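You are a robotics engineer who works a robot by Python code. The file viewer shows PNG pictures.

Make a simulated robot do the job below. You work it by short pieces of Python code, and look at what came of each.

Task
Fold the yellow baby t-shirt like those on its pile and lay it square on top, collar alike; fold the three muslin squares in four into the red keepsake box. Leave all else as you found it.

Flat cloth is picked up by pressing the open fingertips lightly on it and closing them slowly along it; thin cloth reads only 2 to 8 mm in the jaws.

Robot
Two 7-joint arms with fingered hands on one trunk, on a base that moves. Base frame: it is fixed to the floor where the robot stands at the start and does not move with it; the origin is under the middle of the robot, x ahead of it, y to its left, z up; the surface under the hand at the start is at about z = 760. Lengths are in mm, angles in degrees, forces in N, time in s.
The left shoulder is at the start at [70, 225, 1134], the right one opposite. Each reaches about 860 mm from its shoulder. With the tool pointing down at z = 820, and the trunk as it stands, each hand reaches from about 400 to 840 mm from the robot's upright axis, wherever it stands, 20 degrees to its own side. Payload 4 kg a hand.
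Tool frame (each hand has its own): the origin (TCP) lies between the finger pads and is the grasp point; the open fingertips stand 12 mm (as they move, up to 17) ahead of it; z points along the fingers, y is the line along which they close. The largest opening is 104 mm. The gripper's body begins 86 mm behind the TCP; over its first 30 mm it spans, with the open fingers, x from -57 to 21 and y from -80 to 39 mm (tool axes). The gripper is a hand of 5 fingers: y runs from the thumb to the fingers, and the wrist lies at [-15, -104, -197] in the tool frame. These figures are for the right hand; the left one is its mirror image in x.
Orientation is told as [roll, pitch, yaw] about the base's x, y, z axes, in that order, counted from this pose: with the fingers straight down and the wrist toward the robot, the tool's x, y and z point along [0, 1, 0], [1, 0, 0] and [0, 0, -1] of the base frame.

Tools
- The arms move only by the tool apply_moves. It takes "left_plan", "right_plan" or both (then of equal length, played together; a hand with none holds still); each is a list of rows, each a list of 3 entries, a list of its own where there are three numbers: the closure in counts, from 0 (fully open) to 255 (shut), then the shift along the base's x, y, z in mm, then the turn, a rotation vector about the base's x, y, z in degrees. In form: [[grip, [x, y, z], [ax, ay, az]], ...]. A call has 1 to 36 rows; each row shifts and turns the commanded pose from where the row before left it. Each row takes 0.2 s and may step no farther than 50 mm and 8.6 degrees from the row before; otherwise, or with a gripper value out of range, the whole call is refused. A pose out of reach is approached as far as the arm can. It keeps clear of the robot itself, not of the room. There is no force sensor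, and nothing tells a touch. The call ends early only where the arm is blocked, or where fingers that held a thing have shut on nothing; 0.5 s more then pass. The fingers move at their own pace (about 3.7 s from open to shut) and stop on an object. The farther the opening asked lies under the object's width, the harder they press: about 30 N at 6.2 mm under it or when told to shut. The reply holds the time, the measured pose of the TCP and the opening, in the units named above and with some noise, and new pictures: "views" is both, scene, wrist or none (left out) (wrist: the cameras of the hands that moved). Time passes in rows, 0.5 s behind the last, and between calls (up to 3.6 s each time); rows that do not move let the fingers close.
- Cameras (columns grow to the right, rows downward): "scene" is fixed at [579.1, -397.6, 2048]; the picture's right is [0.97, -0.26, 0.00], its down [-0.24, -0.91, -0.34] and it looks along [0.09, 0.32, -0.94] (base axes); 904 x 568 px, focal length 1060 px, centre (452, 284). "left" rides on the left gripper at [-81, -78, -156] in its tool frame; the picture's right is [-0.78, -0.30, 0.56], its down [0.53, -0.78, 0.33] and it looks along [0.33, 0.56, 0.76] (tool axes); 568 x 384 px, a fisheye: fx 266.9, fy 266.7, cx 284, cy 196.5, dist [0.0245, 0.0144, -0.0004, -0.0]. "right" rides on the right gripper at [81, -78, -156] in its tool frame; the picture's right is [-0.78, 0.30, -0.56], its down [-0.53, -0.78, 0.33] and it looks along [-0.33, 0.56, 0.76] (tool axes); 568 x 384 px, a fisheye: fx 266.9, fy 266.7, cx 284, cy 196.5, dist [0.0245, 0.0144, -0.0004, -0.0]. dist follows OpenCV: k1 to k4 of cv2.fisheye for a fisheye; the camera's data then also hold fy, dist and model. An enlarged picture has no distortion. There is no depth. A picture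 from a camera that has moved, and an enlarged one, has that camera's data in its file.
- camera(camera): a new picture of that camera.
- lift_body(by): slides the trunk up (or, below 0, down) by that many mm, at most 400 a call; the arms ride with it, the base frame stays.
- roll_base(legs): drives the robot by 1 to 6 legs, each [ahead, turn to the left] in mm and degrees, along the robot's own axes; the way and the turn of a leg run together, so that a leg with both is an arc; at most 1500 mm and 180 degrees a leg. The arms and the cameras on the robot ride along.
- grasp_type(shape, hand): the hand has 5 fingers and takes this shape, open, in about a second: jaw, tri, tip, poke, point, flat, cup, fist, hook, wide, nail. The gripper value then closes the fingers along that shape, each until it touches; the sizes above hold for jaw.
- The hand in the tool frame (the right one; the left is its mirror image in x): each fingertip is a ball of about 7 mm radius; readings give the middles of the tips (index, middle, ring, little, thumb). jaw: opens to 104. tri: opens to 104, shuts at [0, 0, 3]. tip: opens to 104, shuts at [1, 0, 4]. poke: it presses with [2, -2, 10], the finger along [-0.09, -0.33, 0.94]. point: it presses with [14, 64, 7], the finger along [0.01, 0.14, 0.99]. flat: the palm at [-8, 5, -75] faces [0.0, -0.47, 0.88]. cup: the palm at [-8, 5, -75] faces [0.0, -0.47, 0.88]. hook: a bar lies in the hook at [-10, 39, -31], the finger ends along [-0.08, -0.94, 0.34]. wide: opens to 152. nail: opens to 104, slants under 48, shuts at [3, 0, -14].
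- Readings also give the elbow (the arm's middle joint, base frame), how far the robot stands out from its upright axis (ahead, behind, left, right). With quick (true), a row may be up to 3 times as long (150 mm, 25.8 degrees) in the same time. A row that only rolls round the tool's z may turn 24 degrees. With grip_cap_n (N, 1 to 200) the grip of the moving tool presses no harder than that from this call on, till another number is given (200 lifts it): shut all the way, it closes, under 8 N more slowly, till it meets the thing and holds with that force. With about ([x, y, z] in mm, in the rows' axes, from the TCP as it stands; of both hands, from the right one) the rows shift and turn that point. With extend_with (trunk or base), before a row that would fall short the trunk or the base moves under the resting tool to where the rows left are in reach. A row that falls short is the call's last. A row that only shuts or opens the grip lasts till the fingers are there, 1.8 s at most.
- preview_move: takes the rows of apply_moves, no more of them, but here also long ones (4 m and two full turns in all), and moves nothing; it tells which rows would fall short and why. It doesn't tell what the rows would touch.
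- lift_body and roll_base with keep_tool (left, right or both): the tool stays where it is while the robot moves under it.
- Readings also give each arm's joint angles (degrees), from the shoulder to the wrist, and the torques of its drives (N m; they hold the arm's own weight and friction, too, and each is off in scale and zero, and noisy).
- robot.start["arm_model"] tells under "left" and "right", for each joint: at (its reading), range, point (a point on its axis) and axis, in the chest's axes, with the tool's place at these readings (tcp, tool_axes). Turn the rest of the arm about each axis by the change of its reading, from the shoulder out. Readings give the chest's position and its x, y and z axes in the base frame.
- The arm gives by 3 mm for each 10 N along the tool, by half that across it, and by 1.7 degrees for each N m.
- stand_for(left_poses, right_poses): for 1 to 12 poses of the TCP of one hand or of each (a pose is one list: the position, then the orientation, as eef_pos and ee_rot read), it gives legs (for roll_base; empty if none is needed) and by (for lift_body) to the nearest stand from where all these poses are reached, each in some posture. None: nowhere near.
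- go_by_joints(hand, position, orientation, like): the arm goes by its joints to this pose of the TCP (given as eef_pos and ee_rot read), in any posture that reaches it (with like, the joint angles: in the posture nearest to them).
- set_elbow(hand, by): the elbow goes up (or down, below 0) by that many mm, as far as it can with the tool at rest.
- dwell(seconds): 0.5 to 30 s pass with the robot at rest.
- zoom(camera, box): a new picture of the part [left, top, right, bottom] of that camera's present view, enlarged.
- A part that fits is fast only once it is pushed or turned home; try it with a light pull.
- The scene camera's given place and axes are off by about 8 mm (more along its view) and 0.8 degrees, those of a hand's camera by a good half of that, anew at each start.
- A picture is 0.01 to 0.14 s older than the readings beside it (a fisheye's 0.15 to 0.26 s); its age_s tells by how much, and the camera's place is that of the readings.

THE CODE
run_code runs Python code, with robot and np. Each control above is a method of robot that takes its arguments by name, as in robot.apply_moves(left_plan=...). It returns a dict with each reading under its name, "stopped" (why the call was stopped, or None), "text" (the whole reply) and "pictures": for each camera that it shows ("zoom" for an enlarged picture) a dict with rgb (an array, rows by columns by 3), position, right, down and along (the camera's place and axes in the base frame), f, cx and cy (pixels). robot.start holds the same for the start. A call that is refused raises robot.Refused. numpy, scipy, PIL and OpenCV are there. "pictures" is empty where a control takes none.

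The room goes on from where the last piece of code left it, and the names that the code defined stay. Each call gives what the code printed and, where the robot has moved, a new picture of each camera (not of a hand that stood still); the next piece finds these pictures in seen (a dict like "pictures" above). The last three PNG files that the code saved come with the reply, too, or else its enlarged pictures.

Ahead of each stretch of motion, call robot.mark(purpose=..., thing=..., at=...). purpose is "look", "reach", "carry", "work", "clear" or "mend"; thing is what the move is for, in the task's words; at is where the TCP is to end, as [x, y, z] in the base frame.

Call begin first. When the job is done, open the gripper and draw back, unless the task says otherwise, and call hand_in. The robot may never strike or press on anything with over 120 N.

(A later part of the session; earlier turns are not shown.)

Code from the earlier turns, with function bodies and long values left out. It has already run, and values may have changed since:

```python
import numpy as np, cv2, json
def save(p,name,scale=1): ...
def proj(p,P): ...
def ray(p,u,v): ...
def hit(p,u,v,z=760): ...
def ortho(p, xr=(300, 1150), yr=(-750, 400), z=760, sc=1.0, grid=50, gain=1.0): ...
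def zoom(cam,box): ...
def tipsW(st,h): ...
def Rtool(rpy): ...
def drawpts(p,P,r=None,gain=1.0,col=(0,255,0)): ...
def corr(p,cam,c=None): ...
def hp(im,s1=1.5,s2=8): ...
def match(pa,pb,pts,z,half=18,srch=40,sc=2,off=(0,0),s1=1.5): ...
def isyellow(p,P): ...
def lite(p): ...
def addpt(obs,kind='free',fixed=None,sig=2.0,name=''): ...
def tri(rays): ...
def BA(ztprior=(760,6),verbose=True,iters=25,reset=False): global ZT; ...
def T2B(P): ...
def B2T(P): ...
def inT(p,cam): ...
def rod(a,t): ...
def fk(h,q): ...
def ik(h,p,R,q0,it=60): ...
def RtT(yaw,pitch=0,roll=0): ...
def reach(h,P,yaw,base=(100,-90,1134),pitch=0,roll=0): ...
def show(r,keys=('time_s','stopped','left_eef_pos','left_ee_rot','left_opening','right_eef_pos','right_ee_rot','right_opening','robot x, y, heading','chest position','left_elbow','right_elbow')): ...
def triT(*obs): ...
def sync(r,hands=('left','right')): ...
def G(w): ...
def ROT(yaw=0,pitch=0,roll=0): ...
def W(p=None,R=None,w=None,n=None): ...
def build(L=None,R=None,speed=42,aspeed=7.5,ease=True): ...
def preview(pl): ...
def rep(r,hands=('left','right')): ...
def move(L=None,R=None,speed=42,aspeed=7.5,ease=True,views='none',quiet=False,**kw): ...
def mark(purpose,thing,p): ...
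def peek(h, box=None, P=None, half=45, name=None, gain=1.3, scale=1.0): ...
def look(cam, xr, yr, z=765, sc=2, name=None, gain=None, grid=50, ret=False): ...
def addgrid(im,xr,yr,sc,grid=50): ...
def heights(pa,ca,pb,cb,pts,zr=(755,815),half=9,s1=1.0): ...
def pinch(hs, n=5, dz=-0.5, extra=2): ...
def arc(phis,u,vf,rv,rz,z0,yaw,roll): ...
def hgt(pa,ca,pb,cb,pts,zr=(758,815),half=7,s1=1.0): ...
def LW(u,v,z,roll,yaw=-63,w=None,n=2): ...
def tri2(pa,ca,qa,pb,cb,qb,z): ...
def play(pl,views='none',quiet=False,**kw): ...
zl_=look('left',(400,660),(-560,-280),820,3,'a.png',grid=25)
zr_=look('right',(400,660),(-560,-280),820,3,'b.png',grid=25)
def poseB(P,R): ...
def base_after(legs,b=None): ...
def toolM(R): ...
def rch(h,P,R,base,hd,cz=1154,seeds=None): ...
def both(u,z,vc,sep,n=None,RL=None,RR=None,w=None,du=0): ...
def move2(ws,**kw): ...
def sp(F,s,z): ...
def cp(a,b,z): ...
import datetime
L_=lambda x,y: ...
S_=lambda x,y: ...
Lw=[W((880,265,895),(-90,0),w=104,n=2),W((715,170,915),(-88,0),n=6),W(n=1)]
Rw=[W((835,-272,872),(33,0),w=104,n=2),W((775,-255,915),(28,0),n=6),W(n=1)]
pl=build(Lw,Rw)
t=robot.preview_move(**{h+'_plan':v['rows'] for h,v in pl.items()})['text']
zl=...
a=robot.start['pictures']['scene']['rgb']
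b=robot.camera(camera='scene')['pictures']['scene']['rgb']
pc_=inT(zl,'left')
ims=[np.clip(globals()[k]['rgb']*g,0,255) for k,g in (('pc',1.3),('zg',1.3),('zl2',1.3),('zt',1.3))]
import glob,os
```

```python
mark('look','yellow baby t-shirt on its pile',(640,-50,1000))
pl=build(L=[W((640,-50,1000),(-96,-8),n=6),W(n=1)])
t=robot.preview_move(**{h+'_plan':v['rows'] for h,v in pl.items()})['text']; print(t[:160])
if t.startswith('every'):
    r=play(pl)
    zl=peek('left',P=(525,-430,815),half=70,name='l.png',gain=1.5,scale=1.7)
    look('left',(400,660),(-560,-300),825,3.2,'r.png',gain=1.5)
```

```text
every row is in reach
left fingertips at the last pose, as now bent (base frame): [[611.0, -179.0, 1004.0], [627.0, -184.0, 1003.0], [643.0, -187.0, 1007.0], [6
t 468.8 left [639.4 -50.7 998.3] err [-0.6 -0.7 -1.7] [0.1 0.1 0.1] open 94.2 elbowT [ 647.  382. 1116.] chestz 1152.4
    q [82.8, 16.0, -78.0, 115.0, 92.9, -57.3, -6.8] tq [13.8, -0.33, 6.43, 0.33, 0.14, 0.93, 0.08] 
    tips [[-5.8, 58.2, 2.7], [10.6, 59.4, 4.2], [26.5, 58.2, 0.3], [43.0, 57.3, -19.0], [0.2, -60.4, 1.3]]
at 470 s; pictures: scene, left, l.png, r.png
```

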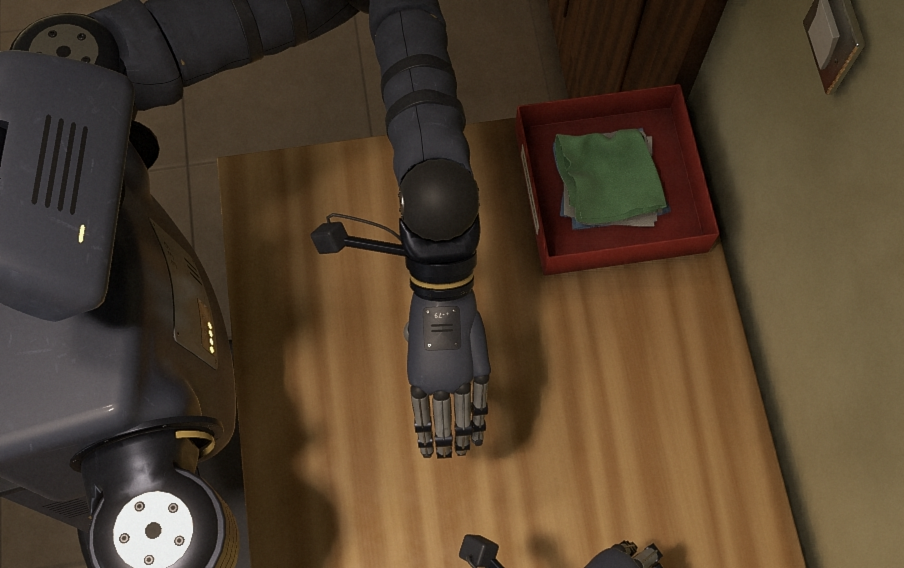

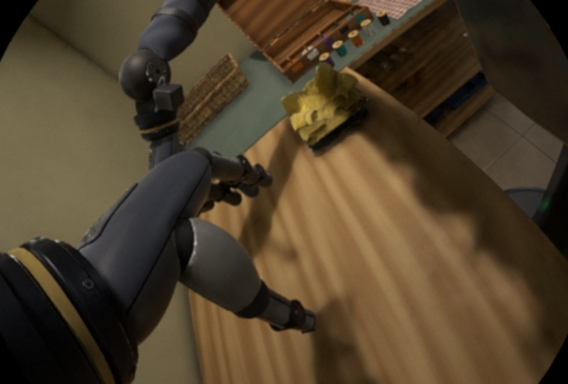

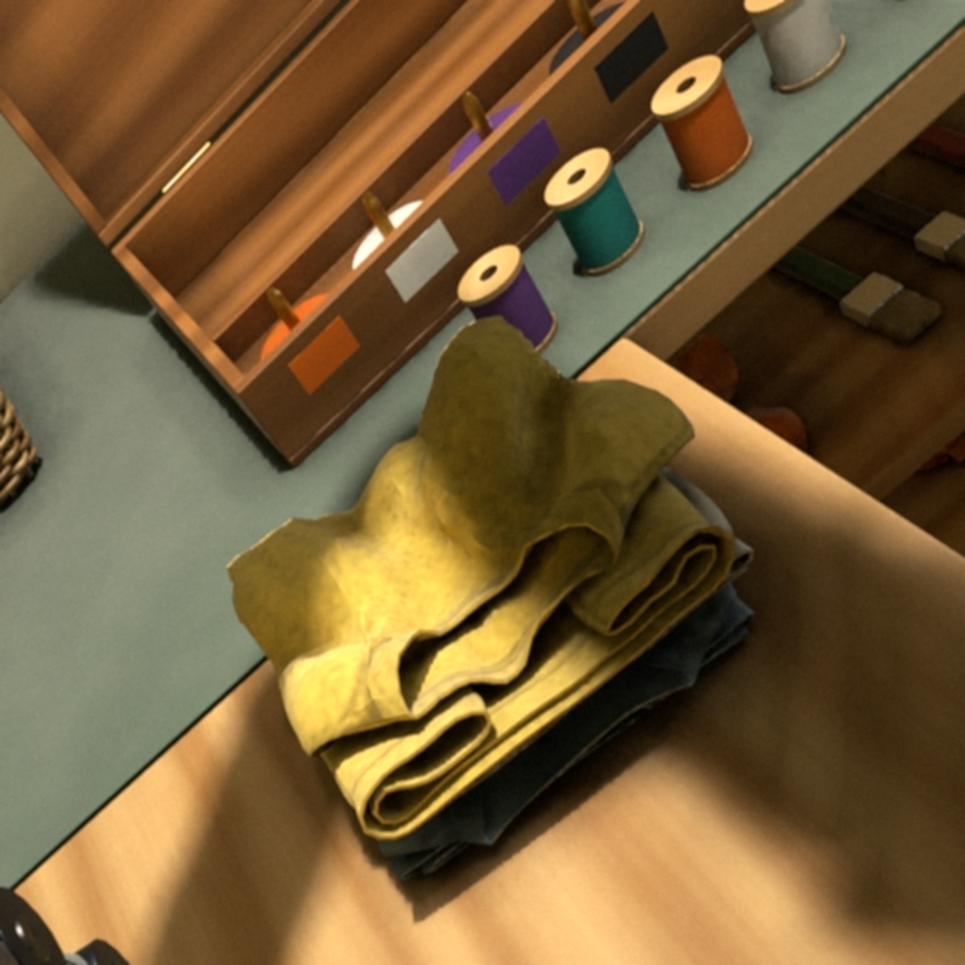

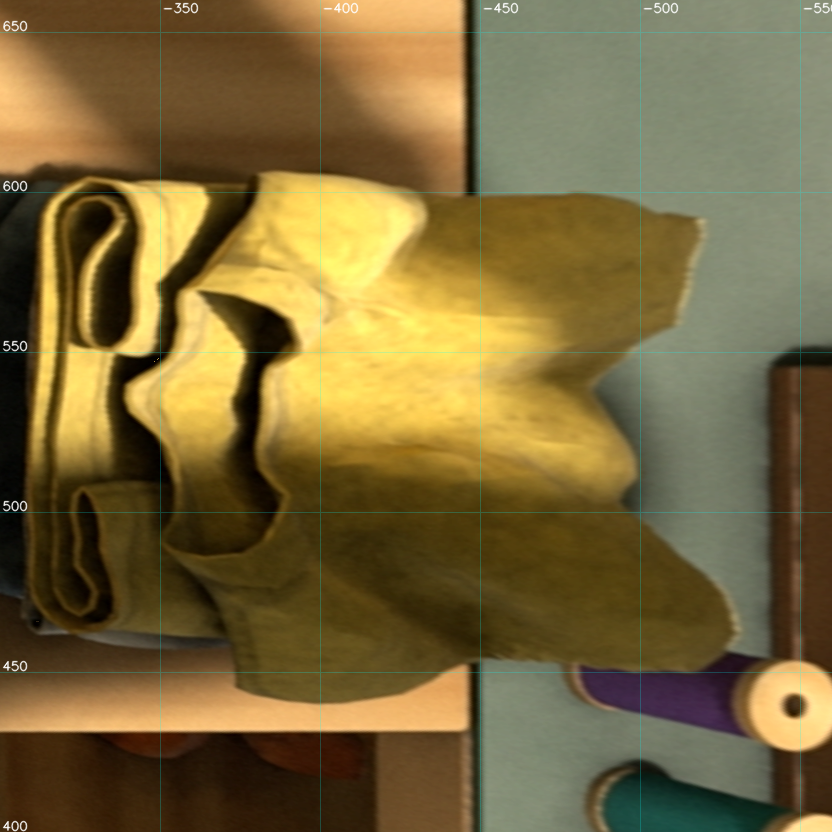

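Request:
hand_in()

```text
Handed in.
```

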